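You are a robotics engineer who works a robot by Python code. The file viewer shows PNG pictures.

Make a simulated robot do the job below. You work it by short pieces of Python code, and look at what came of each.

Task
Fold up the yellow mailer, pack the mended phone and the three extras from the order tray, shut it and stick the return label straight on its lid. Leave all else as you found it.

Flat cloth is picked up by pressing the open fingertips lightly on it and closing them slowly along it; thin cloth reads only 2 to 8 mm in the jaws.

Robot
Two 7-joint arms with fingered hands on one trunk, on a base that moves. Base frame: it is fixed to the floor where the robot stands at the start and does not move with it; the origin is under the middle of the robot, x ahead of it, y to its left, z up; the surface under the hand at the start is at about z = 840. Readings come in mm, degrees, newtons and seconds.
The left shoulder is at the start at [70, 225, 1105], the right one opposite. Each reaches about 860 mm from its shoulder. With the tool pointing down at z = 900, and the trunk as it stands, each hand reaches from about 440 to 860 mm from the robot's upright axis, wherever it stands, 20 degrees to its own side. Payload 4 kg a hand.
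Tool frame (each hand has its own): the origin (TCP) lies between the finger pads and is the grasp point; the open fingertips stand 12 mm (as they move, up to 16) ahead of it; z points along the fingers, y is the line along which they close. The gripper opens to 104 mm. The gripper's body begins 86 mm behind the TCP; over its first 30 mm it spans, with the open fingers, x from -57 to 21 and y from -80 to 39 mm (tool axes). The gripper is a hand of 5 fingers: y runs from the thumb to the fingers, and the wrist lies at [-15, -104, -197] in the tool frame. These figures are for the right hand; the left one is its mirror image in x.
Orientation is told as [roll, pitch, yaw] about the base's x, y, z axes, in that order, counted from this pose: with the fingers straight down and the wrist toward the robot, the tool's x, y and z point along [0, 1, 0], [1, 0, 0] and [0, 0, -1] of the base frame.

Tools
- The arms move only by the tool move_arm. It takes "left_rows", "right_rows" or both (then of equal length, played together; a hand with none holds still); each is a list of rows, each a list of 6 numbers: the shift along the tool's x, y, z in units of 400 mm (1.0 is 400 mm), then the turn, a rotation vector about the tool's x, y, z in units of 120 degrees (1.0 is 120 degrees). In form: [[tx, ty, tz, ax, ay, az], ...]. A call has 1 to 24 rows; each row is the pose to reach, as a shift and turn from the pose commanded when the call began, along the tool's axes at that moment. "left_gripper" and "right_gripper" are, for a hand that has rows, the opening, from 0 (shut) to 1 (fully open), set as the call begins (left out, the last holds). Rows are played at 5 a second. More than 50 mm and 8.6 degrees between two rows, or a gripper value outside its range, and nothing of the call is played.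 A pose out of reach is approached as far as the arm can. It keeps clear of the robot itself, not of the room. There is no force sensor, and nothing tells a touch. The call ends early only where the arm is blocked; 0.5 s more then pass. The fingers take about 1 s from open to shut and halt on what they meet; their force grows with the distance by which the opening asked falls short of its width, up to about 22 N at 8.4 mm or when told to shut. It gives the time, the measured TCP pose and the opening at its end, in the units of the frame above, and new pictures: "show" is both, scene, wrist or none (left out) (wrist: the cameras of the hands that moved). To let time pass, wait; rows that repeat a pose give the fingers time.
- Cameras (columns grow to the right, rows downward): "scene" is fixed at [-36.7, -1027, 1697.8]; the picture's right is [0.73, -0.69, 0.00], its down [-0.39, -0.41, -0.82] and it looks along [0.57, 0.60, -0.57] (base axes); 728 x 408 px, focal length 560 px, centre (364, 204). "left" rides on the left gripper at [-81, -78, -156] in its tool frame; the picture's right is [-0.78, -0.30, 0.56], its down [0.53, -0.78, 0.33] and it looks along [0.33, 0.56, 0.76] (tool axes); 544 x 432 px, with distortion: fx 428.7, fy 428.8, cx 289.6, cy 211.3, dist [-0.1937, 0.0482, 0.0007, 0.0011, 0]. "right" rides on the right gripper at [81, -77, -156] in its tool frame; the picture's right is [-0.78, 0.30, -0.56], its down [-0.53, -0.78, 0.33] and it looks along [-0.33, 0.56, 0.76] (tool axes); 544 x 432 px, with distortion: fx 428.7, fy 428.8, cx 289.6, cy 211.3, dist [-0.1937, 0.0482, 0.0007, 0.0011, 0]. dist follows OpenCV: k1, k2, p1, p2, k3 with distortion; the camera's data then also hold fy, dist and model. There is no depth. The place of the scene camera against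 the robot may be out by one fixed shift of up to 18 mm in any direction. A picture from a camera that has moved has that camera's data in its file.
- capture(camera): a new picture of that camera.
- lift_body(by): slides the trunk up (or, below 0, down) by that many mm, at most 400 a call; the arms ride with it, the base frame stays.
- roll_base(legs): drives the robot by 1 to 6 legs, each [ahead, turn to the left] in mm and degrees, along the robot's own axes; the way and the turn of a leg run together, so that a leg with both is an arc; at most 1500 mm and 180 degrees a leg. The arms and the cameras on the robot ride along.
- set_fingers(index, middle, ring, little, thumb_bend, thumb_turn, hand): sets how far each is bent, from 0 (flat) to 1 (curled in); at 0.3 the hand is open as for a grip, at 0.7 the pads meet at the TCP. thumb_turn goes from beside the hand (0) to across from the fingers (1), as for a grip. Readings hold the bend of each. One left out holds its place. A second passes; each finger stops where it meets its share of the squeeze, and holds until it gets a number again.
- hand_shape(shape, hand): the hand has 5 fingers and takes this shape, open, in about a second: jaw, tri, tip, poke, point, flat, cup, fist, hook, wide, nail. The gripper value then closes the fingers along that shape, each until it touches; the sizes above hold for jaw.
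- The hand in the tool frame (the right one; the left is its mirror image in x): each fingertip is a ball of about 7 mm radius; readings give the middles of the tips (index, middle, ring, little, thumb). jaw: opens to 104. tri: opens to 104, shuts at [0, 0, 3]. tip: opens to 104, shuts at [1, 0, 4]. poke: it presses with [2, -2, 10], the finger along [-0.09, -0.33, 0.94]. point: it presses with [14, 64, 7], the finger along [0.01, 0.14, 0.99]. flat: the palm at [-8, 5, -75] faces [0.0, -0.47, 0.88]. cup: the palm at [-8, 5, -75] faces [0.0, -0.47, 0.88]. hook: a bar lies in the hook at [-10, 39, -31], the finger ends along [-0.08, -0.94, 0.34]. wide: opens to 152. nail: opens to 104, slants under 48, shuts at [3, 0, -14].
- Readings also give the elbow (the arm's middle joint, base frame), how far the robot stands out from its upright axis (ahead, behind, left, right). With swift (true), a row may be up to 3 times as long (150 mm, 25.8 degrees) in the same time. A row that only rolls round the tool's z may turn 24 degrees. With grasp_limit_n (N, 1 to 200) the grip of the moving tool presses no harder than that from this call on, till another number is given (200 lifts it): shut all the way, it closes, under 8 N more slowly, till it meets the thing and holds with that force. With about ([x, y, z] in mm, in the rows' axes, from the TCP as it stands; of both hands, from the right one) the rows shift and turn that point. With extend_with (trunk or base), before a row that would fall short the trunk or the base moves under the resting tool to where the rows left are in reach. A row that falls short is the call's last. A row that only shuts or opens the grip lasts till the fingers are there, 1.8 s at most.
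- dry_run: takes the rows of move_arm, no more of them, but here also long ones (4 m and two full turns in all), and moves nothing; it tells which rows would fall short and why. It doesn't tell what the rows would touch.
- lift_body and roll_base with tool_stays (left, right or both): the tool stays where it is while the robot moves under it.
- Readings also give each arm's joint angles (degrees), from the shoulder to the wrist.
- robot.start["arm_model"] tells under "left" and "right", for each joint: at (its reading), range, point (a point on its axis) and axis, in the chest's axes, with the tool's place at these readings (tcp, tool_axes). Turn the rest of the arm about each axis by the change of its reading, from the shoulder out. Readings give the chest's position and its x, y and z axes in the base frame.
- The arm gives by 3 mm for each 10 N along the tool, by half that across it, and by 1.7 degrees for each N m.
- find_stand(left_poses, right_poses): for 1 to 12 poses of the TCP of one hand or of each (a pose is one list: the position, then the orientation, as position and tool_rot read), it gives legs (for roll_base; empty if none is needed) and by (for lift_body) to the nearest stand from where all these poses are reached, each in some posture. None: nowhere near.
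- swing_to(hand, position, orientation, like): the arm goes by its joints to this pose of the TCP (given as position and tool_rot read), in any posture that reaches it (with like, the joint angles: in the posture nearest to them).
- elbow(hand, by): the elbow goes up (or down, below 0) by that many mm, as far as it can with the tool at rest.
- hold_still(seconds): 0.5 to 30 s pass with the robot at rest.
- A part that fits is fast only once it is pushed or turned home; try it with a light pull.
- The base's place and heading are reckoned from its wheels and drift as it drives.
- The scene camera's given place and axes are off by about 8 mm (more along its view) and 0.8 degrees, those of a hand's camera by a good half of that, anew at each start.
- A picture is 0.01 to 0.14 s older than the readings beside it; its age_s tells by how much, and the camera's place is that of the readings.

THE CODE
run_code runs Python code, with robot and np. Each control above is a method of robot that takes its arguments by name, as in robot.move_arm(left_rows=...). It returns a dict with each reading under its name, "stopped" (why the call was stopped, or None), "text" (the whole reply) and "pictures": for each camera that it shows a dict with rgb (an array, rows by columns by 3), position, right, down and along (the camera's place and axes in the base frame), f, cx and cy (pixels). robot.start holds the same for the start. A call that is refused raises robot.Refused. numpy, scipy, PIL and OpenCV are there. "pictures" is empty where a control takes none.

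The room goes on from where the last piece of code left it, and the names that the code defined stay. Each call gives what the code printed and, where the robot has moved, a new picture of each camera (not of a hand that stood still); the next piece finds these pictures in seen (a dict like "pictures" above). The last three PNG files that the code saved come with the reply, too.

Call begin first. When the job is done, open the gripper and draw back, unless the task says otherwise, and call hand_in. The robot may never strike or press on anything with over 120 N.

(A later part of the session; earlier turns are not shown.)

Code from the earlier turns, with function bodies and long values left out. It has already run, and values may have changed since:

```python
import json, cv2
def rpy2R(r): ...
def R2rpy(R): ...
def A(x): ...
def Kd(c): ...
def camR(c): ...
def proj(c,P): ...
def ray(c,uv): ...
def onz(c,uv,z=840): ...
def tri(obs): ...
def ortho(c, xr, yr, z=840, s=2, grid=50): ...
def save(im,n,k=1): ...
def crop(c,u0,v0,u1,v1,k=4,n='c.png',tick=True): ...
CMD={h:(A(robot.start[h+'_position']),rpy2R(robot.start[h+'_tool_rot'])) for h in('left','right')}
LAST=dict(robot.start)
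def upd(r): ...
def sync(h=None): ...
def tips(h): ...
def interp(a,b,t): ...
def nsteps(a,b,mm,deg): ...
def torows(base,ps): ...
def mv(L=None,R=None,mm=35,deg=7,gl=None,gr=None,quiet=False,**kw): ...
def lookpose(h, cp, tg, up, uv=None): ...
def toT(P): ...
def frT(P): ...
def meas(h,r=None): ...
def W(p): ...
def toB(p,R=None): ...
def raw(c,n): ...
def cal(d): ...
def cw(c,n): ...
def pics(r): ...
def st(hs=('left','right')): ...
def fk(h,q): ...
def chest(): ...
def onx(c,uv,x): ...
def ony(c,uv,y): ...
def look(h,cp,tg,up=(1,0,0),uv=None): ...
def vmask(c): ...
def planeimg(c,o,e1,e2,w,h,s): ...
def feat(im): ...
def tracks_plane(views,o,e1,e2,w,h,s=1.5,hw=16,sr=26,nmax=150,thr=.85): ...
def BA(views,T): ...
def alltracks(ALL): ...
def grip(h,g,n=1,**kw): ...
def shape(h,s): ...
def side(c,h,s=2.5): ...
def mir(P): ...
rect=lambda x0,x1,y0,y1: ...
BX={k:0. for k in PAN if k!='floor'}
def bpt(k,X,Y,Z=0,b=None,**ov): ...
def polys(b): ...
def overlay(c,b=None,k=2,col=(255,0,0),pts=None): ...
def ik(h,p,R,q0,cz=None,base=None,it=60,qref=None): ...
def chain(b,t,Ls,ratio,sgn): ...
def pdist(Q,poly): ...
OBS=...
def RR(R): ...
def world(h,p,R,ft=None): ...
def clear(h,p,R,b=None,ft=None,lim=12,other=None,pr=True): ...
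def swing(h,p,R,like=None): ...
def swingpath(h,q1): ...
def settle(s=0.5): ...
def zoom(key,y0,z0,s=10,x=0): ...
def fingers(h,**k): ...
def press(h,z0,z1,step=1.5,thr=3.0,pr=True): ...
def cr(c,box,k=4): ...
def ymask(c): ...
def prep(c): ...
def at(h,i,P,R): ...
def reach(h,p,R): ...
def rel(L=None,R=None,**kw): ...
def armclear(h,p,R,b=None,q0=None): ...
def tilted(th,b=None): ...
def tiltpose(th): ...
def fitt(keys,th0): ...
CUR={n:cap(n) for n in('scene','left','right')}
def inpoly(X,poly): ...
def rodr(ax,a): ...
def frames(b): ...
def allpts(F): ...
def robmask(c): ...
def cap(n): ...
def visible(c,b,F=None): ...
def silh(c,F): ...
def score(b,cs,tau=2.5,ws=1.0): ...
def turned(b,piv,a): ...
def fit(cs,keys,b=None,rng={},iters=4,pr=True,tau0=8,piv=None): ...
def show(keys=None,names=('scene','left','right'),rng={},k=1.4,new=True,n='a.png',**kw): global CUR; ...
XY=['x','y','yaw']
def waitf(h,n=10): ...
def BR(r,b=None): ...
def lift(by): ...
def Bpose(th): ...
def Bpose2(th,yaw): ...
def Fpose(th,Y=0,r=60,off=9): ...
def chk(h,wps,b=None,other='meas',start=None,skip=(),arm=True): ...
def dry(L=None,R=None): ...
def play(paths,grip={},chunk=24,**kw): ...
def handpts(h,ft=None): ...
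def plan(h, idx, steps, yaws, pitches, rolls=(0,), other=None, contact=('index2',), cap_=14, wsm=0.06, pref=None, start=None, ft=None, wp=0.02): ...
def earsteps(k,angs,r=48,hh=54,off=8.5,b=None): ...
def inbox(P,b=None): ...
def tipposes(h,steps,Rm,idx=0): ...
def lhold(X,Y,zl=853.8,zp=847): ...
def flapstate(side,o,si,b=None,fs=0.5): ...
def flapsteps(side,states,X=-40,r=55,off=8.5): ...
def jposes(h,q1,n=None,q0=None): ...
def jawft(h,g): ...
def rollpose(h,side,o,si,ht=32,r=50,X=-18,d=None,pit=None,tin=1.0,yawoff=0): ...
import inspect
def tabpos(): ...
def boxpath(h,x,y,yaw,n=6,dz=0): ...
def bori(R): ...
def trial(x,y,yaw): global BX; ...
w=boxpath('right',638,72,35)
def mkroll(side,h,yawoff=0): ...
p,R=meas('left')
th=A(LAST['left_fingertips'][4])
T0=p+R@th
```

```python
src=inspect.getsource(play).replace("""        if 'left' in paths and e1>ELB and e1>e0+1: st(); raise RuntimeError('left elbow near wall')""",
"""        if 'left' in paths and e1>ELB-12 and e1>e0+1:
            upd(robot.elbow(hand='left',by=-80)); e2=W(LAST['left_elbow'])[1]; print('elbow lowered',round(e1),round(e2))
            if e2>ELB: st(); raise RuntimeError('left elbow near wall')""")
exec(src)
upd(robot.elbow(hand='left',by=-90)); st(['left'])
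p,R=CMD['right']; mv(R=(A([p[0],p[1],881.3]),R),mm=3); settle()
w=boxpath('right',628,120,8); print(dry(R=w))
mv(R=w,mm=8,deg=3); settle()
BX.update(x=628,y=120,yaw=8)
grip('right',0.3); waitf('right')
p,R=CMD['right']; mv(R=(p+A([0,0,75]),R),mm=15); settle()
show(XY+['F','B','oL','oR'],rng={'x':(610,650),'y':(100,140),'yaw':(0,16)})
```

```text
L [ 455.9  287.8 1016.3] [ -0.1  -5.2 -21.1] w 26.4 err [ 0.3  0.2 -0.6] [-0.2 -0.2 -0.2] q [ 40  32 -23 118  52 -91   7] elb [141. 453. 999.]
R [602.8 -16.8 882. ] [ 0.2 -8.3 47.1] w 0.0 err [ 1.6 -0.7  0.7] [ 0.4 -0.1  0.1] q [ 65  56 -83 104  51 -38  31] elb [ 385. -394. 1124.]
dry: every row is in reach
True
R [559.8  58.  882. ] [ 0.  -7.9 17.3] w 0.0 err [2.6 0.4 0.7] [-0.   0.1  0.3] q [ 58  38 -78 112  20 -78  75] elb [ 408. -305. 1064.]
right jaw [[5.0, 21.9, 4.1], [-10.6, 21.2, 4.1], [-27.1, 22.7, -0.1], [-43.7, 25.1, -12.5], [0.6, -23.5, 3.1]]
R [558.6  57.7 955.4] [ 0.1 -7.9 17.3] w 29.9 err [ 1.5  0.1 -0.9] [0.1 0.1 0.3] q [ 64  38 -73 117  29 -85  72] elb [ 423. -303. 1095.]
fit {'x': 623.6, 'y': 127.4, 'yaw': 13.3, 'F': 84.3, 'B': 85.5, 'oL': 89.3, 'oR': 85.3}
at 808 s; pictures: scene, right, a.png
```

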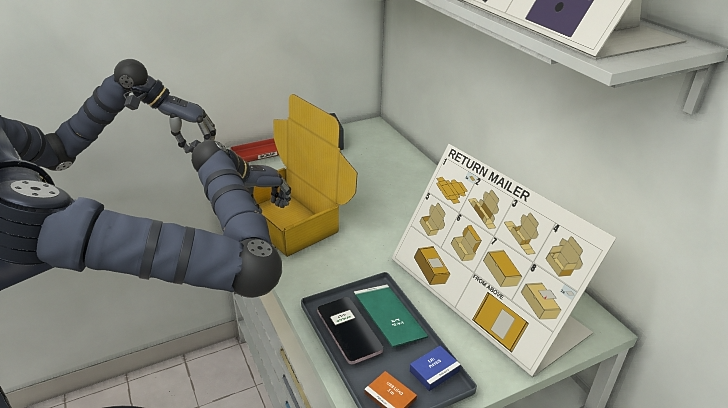

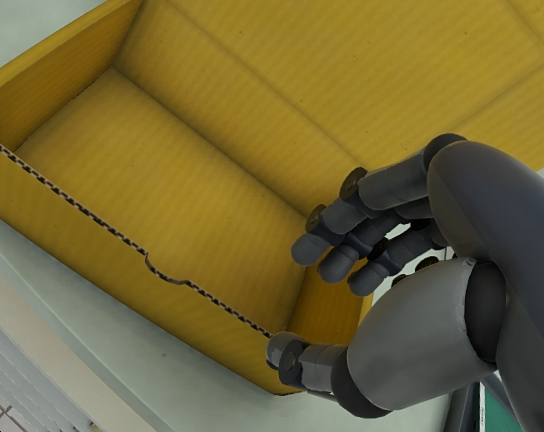

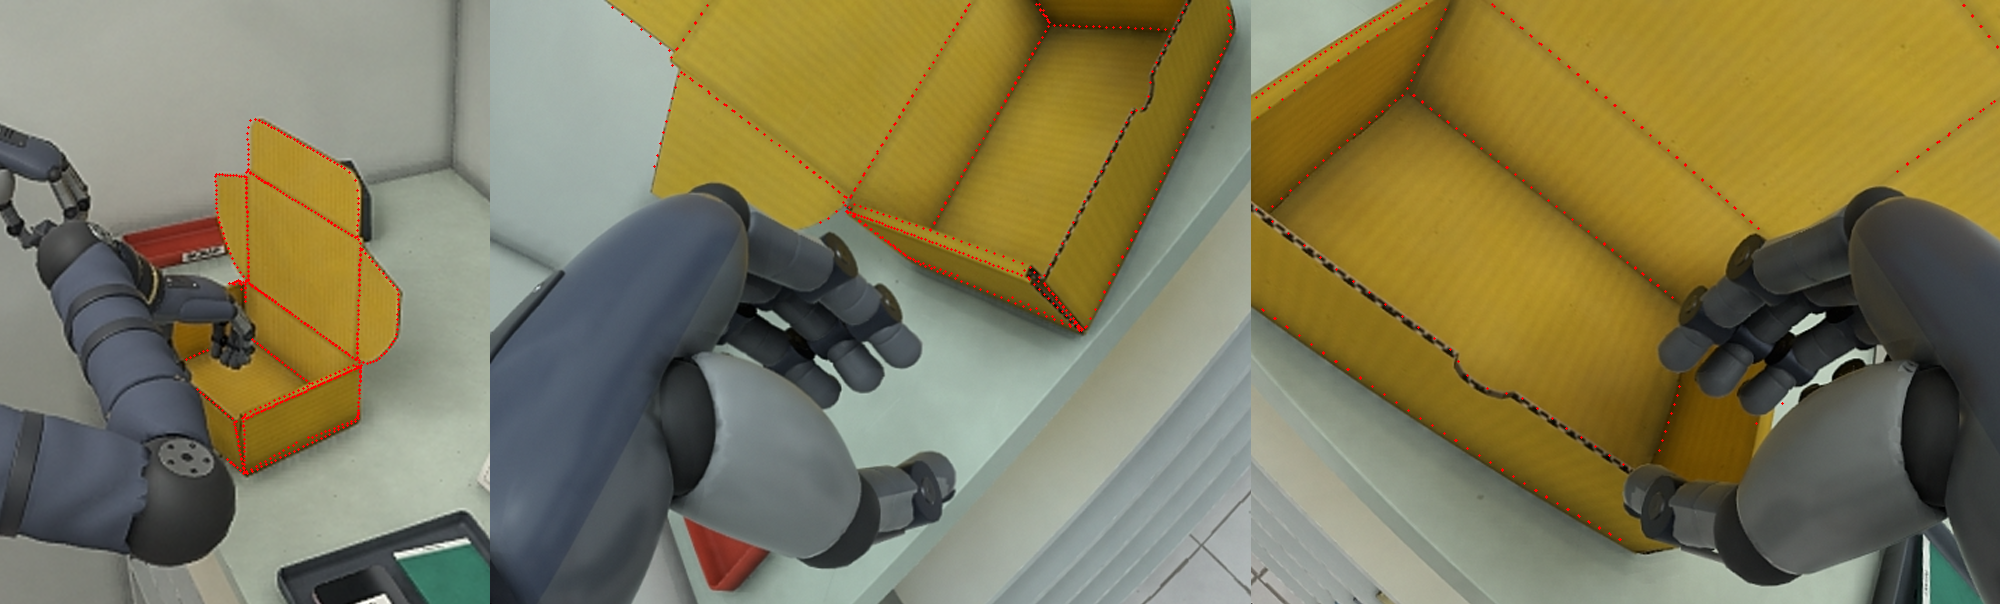

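```python
def pl_img(c,k,xr,yr,s=5):
    Rk,t=frames(BX)[k]
    xs=np.arange(xr[0],xr[1],1/s); ys=np.arange(yr[0],yr[1],1/s)
    G=np.stack(np.meshgrid(xs,ys),-1); P=t+G[...,0:1]*Rk[:,0]+G[...,1:2]*Rk[:,1]+1.3*Rk[:,2]
    uv=proj(c,P.reshape(-1,3)).reshape(G.shape).astype(np.float32)
    im=cv2.remap(c['rgb'],uv[...,0],uv[...,1],cv2.INTER_CUBIC)
    im=np.clip(im.astype(float)*1.5,0,255).astype(np.uint8)
    for y in range(int(np.ceil(yr[0]/5)*5),int(yr[1]),5):
        cv2.putText(im,str(y),(0,int((y-yr[0])*s)+4),0,0.4,(255,0,0),1); cv2.line(im,(32,int((y-yr[0])*s)),(45,int((y-yr[0])*s)),(255,0,0),1)
    return im
a=pl_img(CUR['right'],'floor',(-85,85),(90,130),8); b=pl_img(CUR['left'],'floor',(-85,85),(-130,-90),8)
save(np.vstack([a,b]),'b.png')
```

```text
at 808 s; pictures: b.png
```

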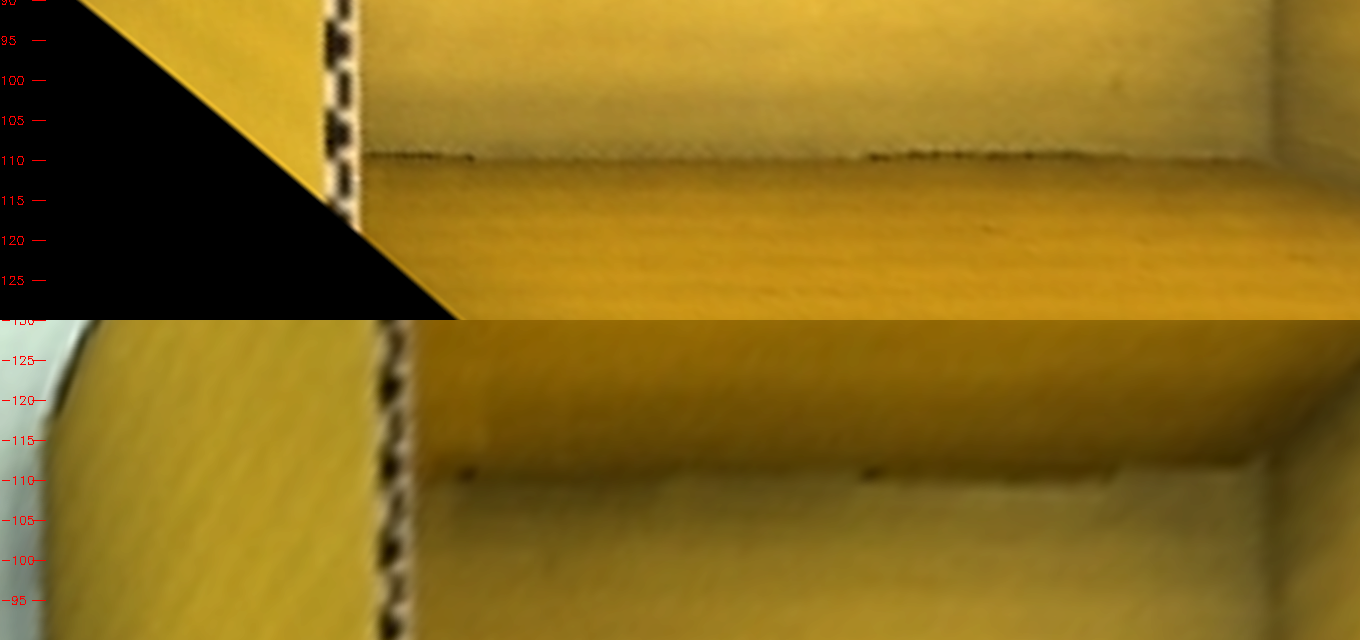

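```python
print(OBS)
w=[(A([540,0,985]),rpy2R([0,0,10])),(A([560,-200,985]),rpy2R([0,0,0])),(A([580,-330,965]),rpy2R([0,0,0]))]
chk('right',w); print(dry(R=w))
mv(R=w,mm=35,gr=1.0); settle(); waitf('right')
TV=[cap('right')]
save(cv2.resize(TV[0]['rgb'],None,fx=2.5,fy=2.5,interpolation=cv2.INTER_CUBIC),'a.png')
```

```text
{'scrap': ([595, 460, 840], [797, 555, 862]), 'disp': ([800, 425, 840], [940, 560, 928]), 'tray': ([540, -545, 840], [765, -172, 868]), 'wallL': ([-500, 585, 0], [1200, 700, 2000]), 'wallB': ([1135, -900, 0], [1300, 700, 2000]), 'table': ([505, -557, 0], [1140, 577, 841.6]), 'shelf': ([865, -500, 1380], [1140, 600, 1420]), 'card': ([790, -540, 840], [1000, -110, 1100])}
chk r  ikerr 0 elbv -309 q [ 54  96 -65 115  60 -51  50]
dry: every row is in reach
True
R [ 584.1 -328.2  964.7] [ 0.2 -0.1  0.3] w 98.0 err [ 4.1  1.8 -0.3] [ 0.2 -0.1  0.3] q [ 52  96 -63 115  61 -51  49] elb [ 225. -511. 1222.]
right jaw [[6.1, 57.0, 2.6], [-10.5, 59.2, 4.1], [-26.8, 59.6, 0.2], [-42.7, 57.4, -19.1], [0.1, -59.4, 1.9]]
at 812 s; pictures: scene, right, a.png
```

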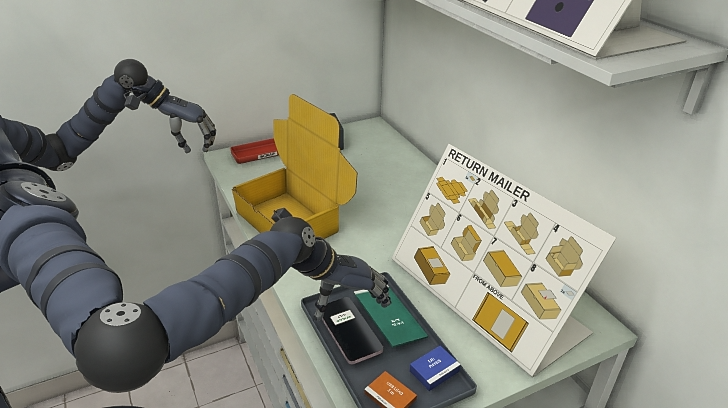

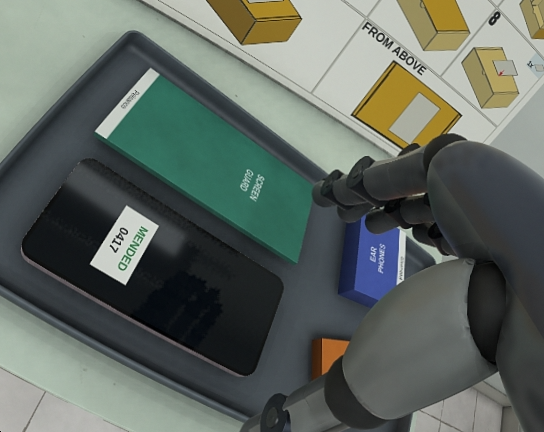

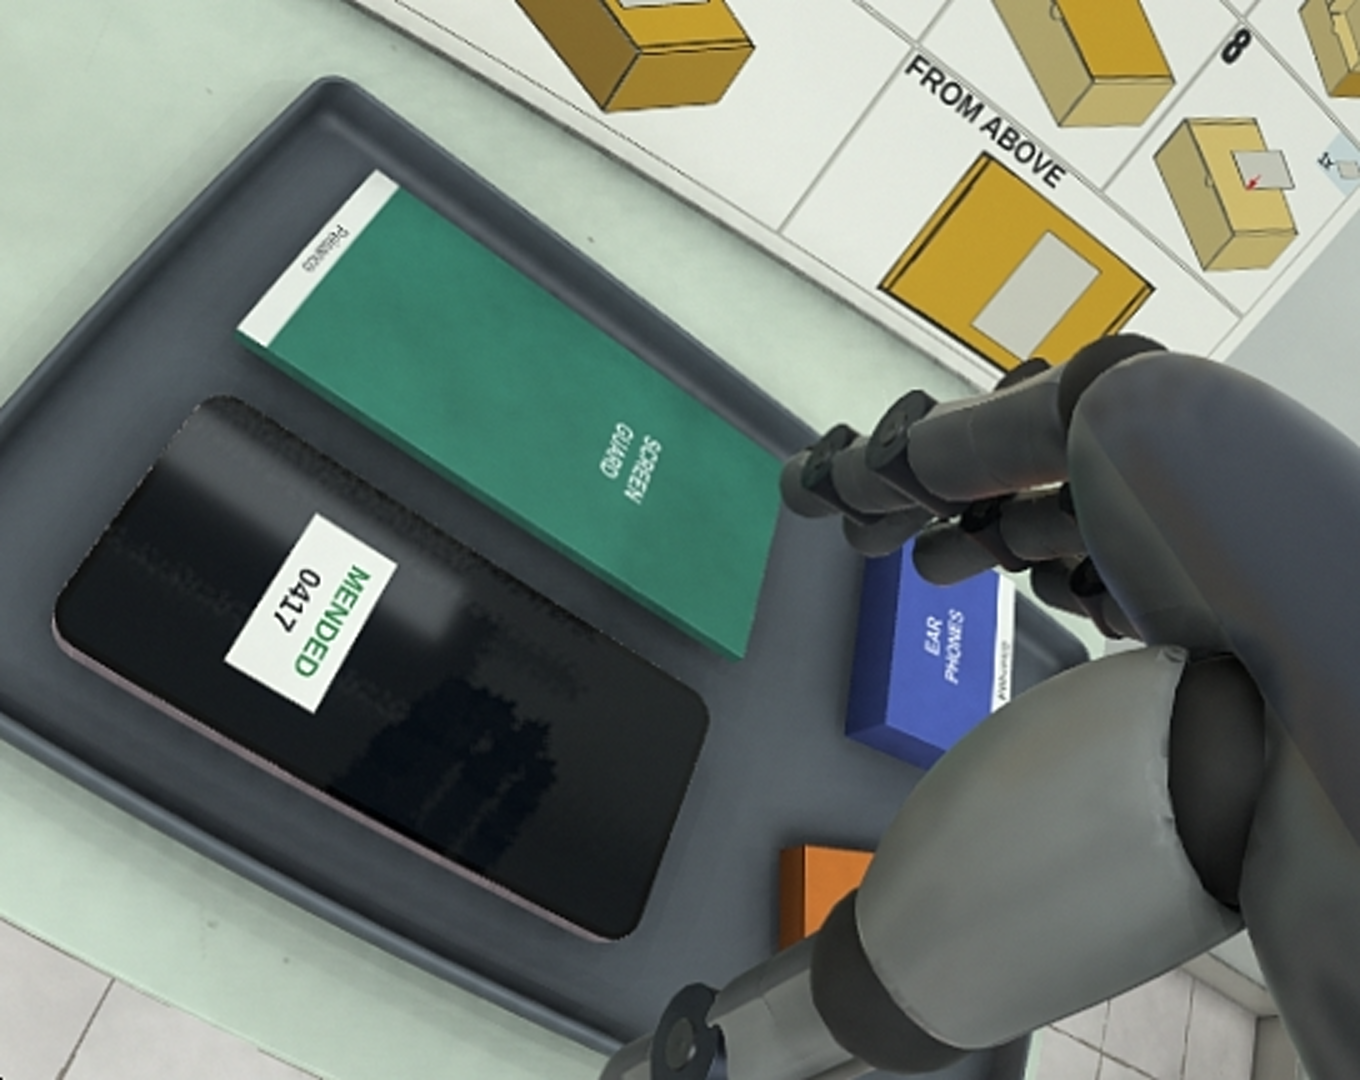

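```python
upd(robot.elbow(hand='right',by=-120)); 
mv(R=(A([610,-490,950]),rpy2R([0,0,0])),mm=35); settle(); settle(); TV.append(cap('right'))
mv(R=(A([690,-370,950]),rpy2R([0,8,0])),mm=35); settle(); settle(); TV.append(cap('right'))
save(np.hstack([ortho(c,(520,790),(-560,-160),853,2.4) for c in TV[:2]]),'a.png')
def big(c,n,k=2.5):
    im=cv2.resize(c['rgb'],None,fx=k,fy=k,interpolation=cv2.INTER_CUBIC); save(im,n)
big(TV[1],'b.png'); big(TV[2],'c.png')
```

```text
R [ 613.7 -490.3  949.6] [ 0.2 -0.1  0.3] w 98.0 err [ 3.7 -0.3 -0.4] [ 0.2 -0.1  0.3] q [ 120  100 -125   87   81  -48    7] elb [ 202. -518. 1177.]
R [ 694.4 -367.3  947.4] [0.4 8.1 0.3] w 98.0 err [ 4.4  2.7 -2.6] [0.4 0.1 0.2] q [ 110   73 -125   78   88  -49   24] elb [ 324. -460. 1228.]
at 820 s; pictures: scene, right, a.png, b.png, c.png
```

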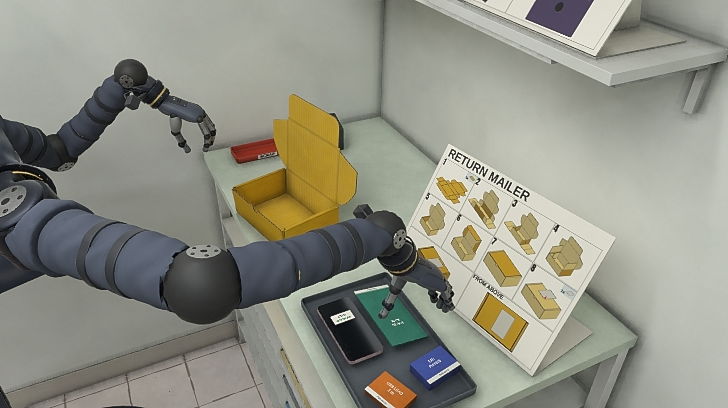

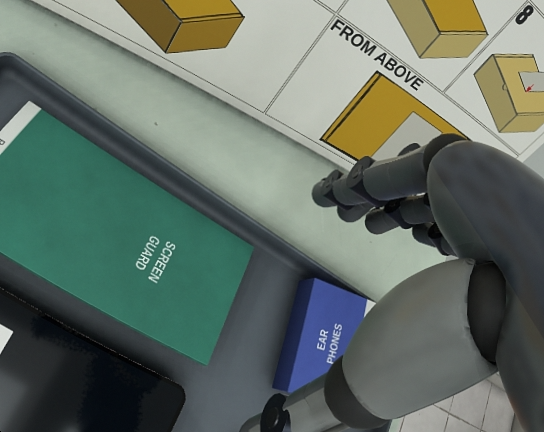

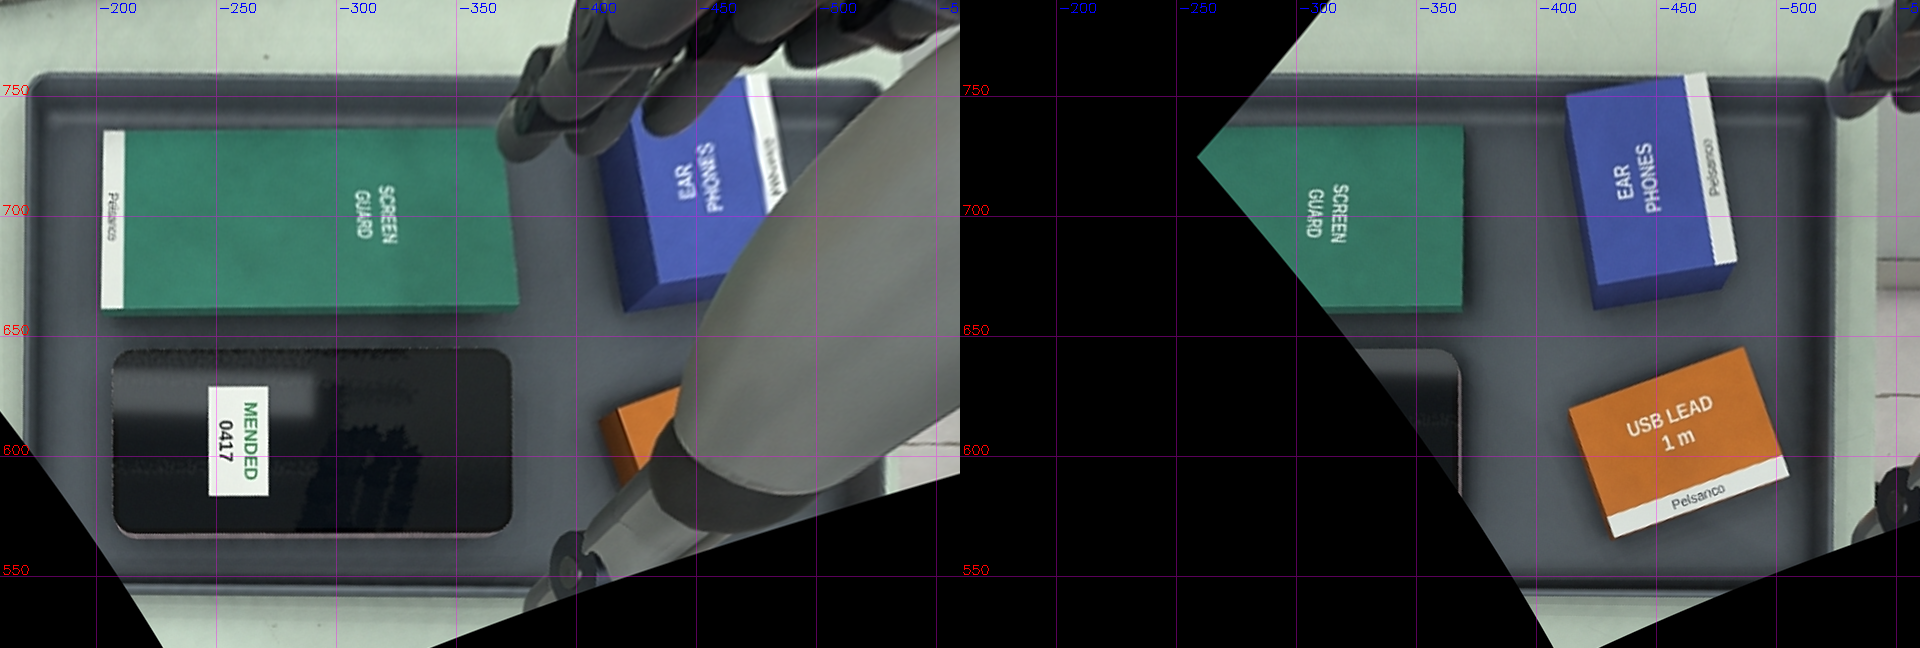

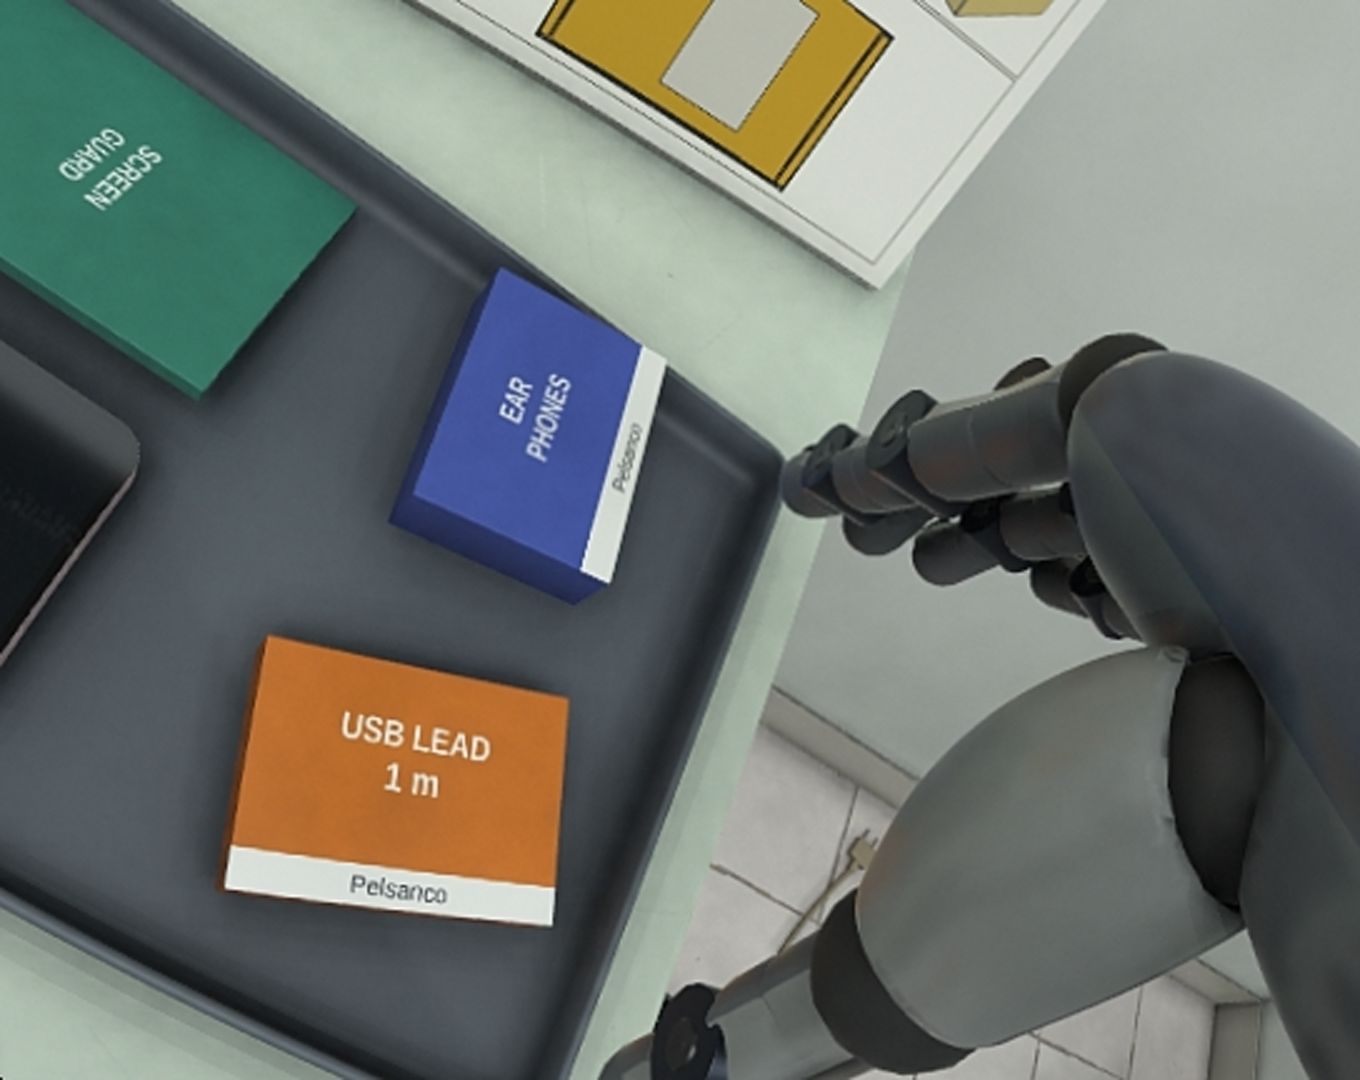

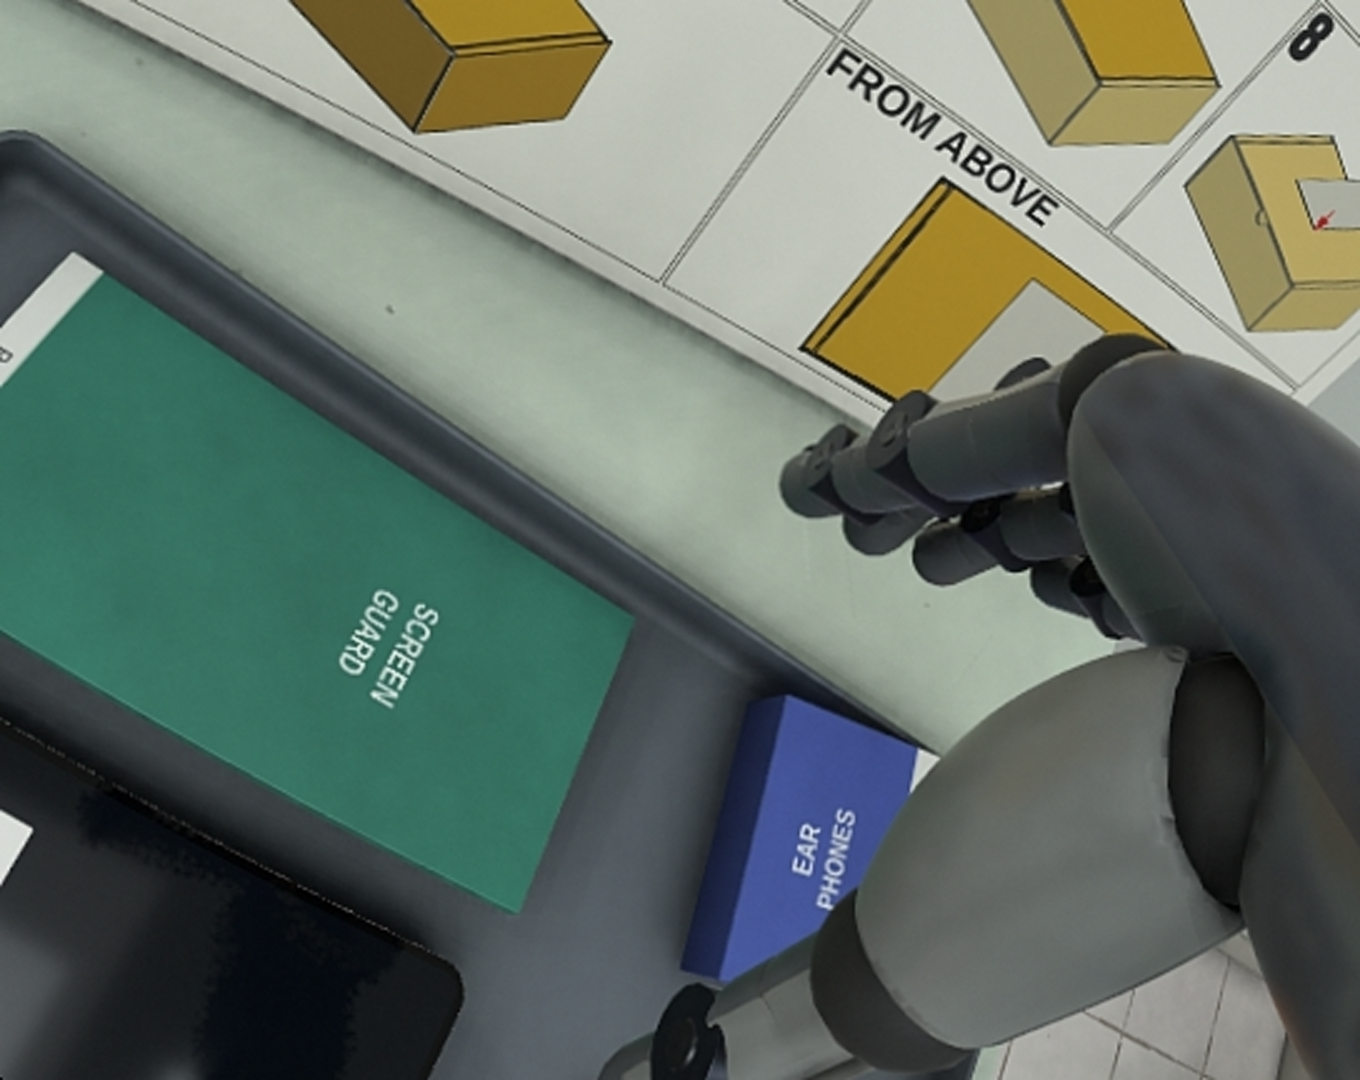

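```python
def U(u,v,k=2.5): return ((u+.5)/k-.5,(v+.5)/k-.5)
def T3(n,*o):
    p,e=tri([(TV[i],U(u,v)) for i,u,v in o]); print(n,p.round(1),e); return p
T3('guard BL',(0,377,170),(2,73,252)); T3('guard BR',(1,356,207),(2,634,619)); T3('guard FR',(0,745,654),(1,203,391),(2,520,911)); T3('guard FRb',(0,742,662),(1,199,401))
T3('ear FL',(0,885,727),(1,413,494),(2,720,980)); T3('ear FLb',(0,846,735),(1,390,521),(2,682,970)); T3('ear BL',(1,500,267),(2,787,695))
T3('usb BL',(0,804,847),(1,267,635)); T3('sticker',(0,398,564),(2,33,830))
for z,pts,i in ((865,[(267,635),(569,699),(553,926),(224,888)],1),(872,[(500,267),(667,359),(610,584),(413,494)],1)):
    print([np.ravel(onz(TV[i],U(*p),z)).round(1) for p in pts])
save(ortho(TV[0],(530,770),(-390,-160),852,5,grid=10),'a.png')
```

```text
guard BL [ 737.2 -203.3  851.2] [0.0, 0.0]
guard BR [ 737.9 -369.3  852.1] [0.0, 0.0]
guard FR [ 657.3 -370.6  865. ] [0.5, 0.4, 0.3]
guard FRb [ 655.4 -371.   863.4] [0.4, 0.4]
ear FL [ 663.  -424.8  867.1] [0.9, 0.7, 0.4]
ear FLb [ 663.5 -424.6  847.9] [0.4, 0.4, 0.3]
ear BL [ 736.8 -411.7  868.4] [0.1, 0.1]
usb BL [ 617.3 -413.2  858.8] [0.5, 0.5]
sticker [ 624.9 -270.8  862.4] [0.1, 0.1]
[array([ 615.7, -412.9,  865. ]), array([ 640.4, -482.5,  865. ]), array([ 589.3, -500.8,  865. ]), array([ 564.7, -431.1,  865. ])]
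[array([ 733.8, -411.6,  872. ]), array([ 743. , -465.3,  872. ]), array([ 670.1, -477.8,  872. ]), array([ 661., -424.,  872.])]
at 820 s; pictures: a.png
```

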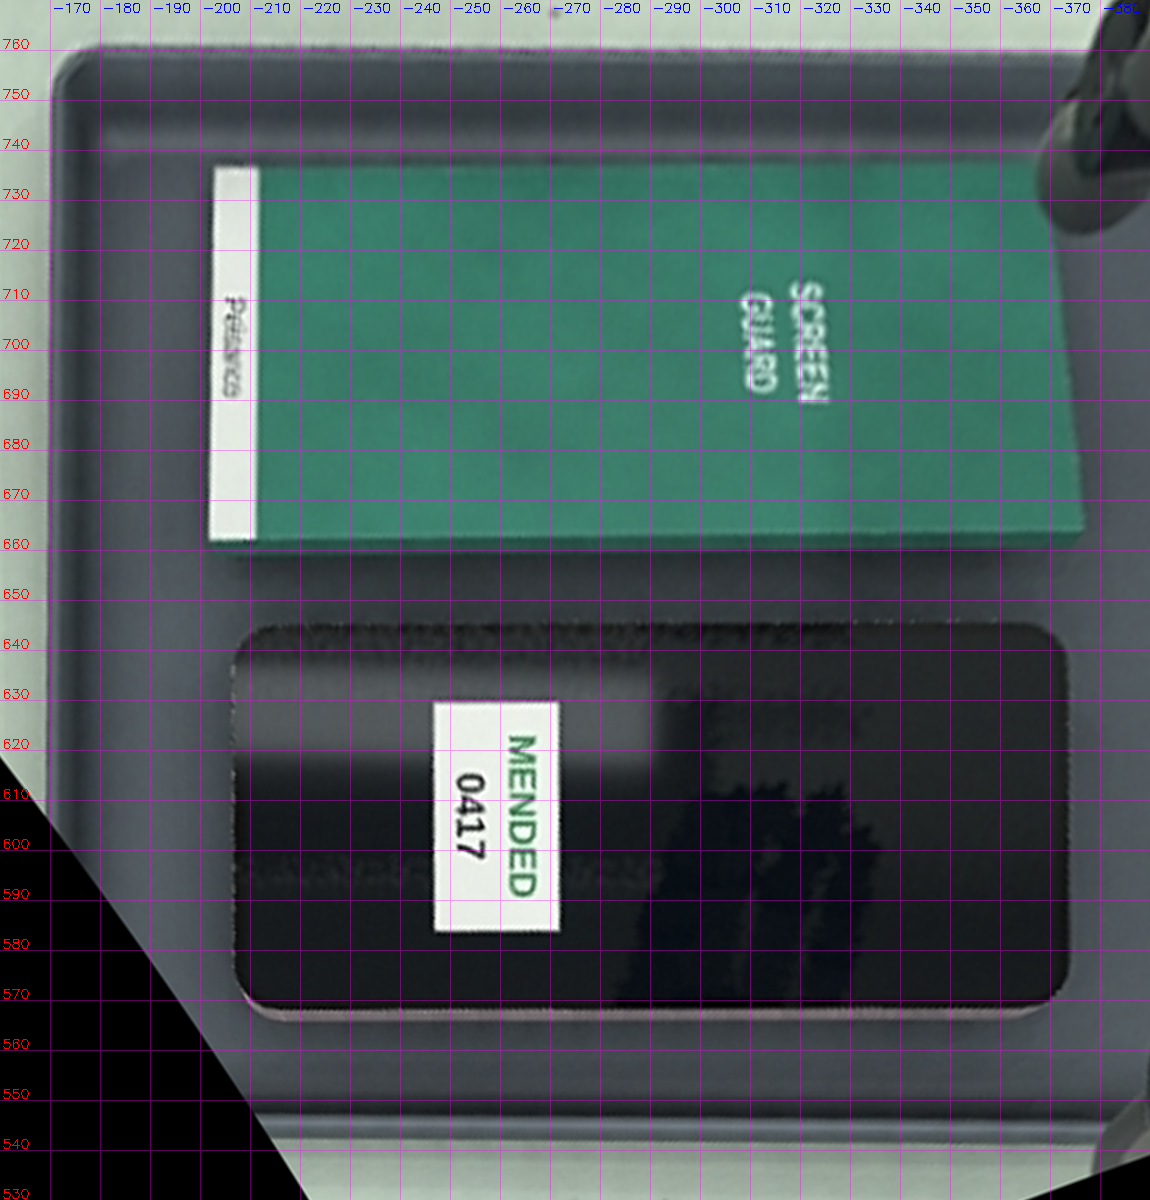

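```python
w=[(A([600,-370,965]),rpy2R([0,-10,10])),(A([560,-330,915]),rpy2R([0,-42,10]))]
chk('right',w); print(dry(R=w))
mv(R=w,mm=25); settle(); settle(); TV.append(cap('right')); big(TV[-1],'a.png')
w=[(A([600,-380,935]),rpy2R([0,-35,40])),(A([690,-350,925]),rpy2R([0,-35,60]))]
chk('right',w); ok=dry(R=w)
if ok:
    mv(R=w,mm=25); settle(); settle(); TV.append(cap('right')); big(TV[-1],'b.png')
```

```text
chk r  ikerr 2 elbv -420 q [ 144  147 -147  119   46  -17   -2]
dry: every row is in reach
True
R [ 563.3 -329.7  913.6] [ -0.3 -42.2  10.4] w 98.0 err [ 3.3  0.3 -1.4] [-0.2 -0.2  0.2] q [-34  31  33 118  51 -19  -9] elb [  51. -406.  962.]
chk r tray/thumb2:9@[ 573 -347  922] ikerr 58 elbv -441 q [-66 115   8  56  46  65  50]
dry: every row is in reach
R [ 696.3 -350.3  924.8] [ -0.1 -35.3  60.4] w 98.0 err [ 6.3 -0.3 -0.2] [ 0.2 -0.2  0.3] q [ 30  53   3  44 114 -80 -87] elb [ 321. -412. 1040.]
at 830 s; pictures: scene, right, a.png, b.png
```

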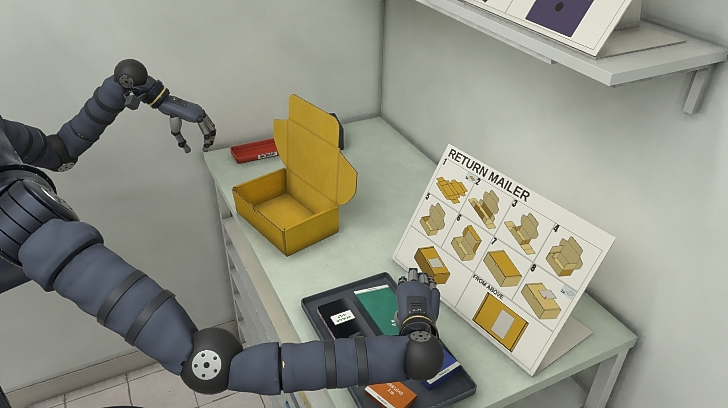

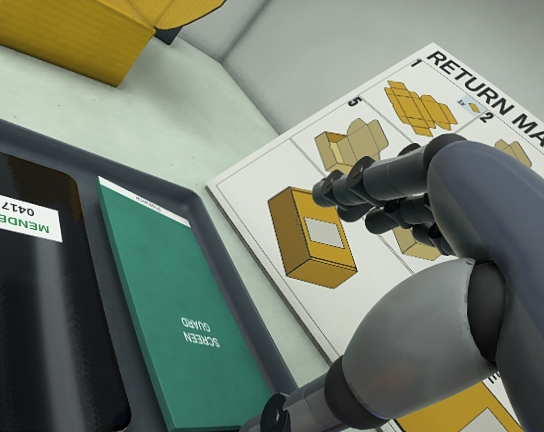

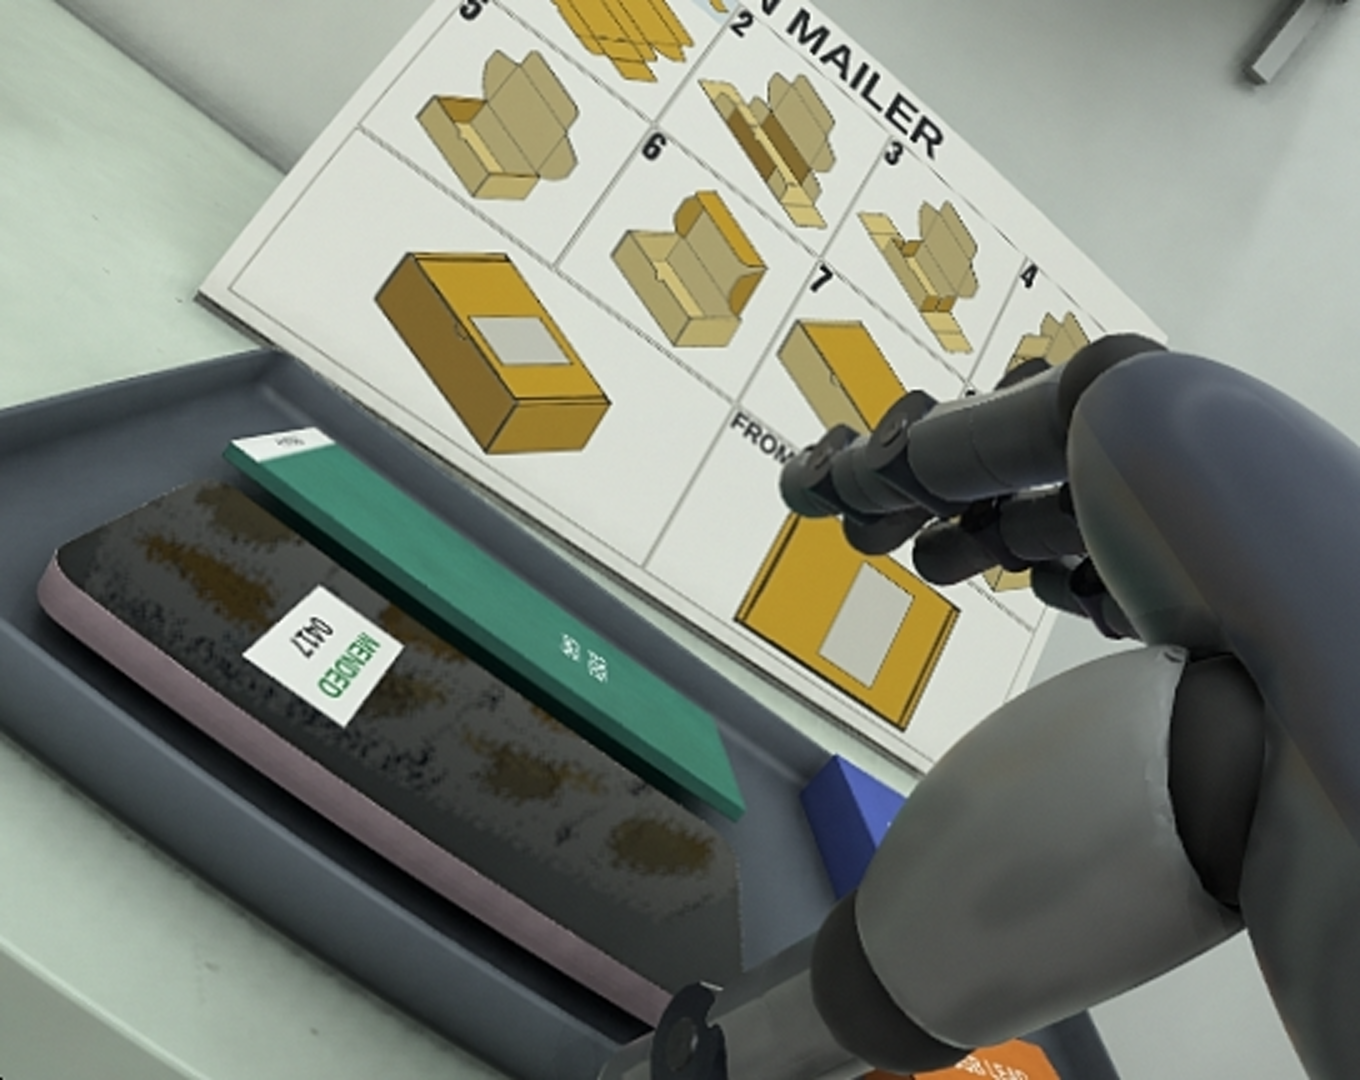

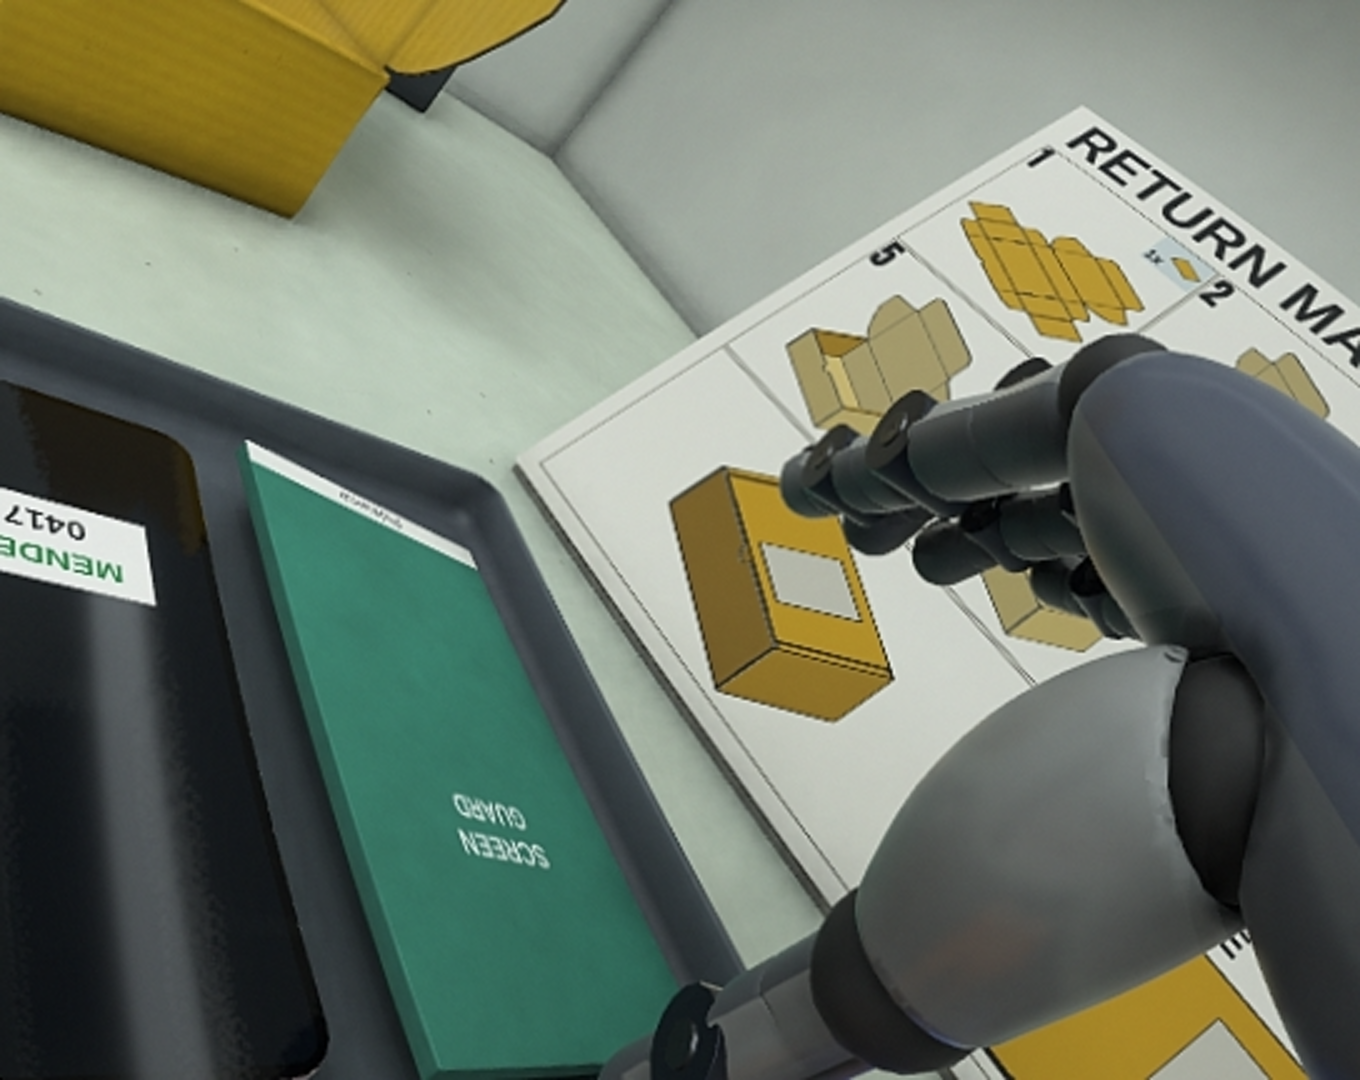

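```python
T3('guard FL',(0,237,329),(3,231,441),(4,247,440)); T3('guard FLb',(0,236,338),(3,222,457))
T3('guard FR',(0,745,654),(1,203,391),(2,520,911),(3,746,809),(4,441,1071)); T3('guard FRb',(1,199,401),(3,737,822))
T3('guard BL',(0,377,170),(2,73,252),(3,317,428),(4,471,551))
T3('st BL',(0,316,513),(3,320,585),(4,146,527)); T3('st BR',(0,398,564),(2,33,830),(3,404,648),(4,157,605)); T3('st FR',(0,315,713),(3,346,727)); T3('st FL',(0,224,660),(3,243,655))
T3('ear BL',(1,500,267),(2,787,695),(3,837,755)); T3('ear BLb',(2,750,701),(3,801,794))
T3('usb BR',(1,569,699),(3,1043,1047))
save(np.hstack([ortho(TV[0],(530,770),(-390,-160),862,4,grid=10),ortho(TV[3],(530,770),(-390,-160),862,4,grid=10)]),'a.png')
mv(R=[(A([620,-370,960]),rpy2R([0,-25,35])),(A([600,-285,950]),rpy2R([0,0,0]))],mm=25); settle()
```

```text
guard FL [ 655.8 -203.   862.9] [0.9, 1.2, 0.5]
guard FLb [ 655.2 -203.4  858.8] [1.1, 1.1]
guard FR [ 658.1 -371.   862.9] [0.8, 0.7, 0.9, 1.3, 1.5]
guard FRb [ 657.5 -370.2  858.6] [0.2, 0.2]
guard BL [ 738.  -202.9  850.4] [0.3, 0.5, 1.0, 0.8]
st BL [ 625.9 -246.   860.1] [0.7, 1.1, 0.5]
st BR [ 625.4 -270.4  860.4] [0.6, 0.7, 1.1, 0.6]
st FR [ 581.2 -270.3  861.4] [0.8, 0.8]
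st FL [ 581.1 -246.1  861.1] [0.8, 0.8]
ear BL [ 737.8 -412.   866.6] [0.6, 0.7, 0.6]
ear BLb [ 738.2 -412.4  846.4] [0.8, 0.8]
usb BR [ 643.1 -484.7  858.8] [0.1, 0.1]
R [ 604.6 -282.7  948.9] [ 0.1 -0.1  0.3] w 98.0 err [ 4.6  2.3 -1.1] [ 0.1 -0.1  0.3] q [-35  98  20 114  57 -50  61] elb [ 271. -493. 1238.]
at 833 s; pictures: scene, right, a.png
```

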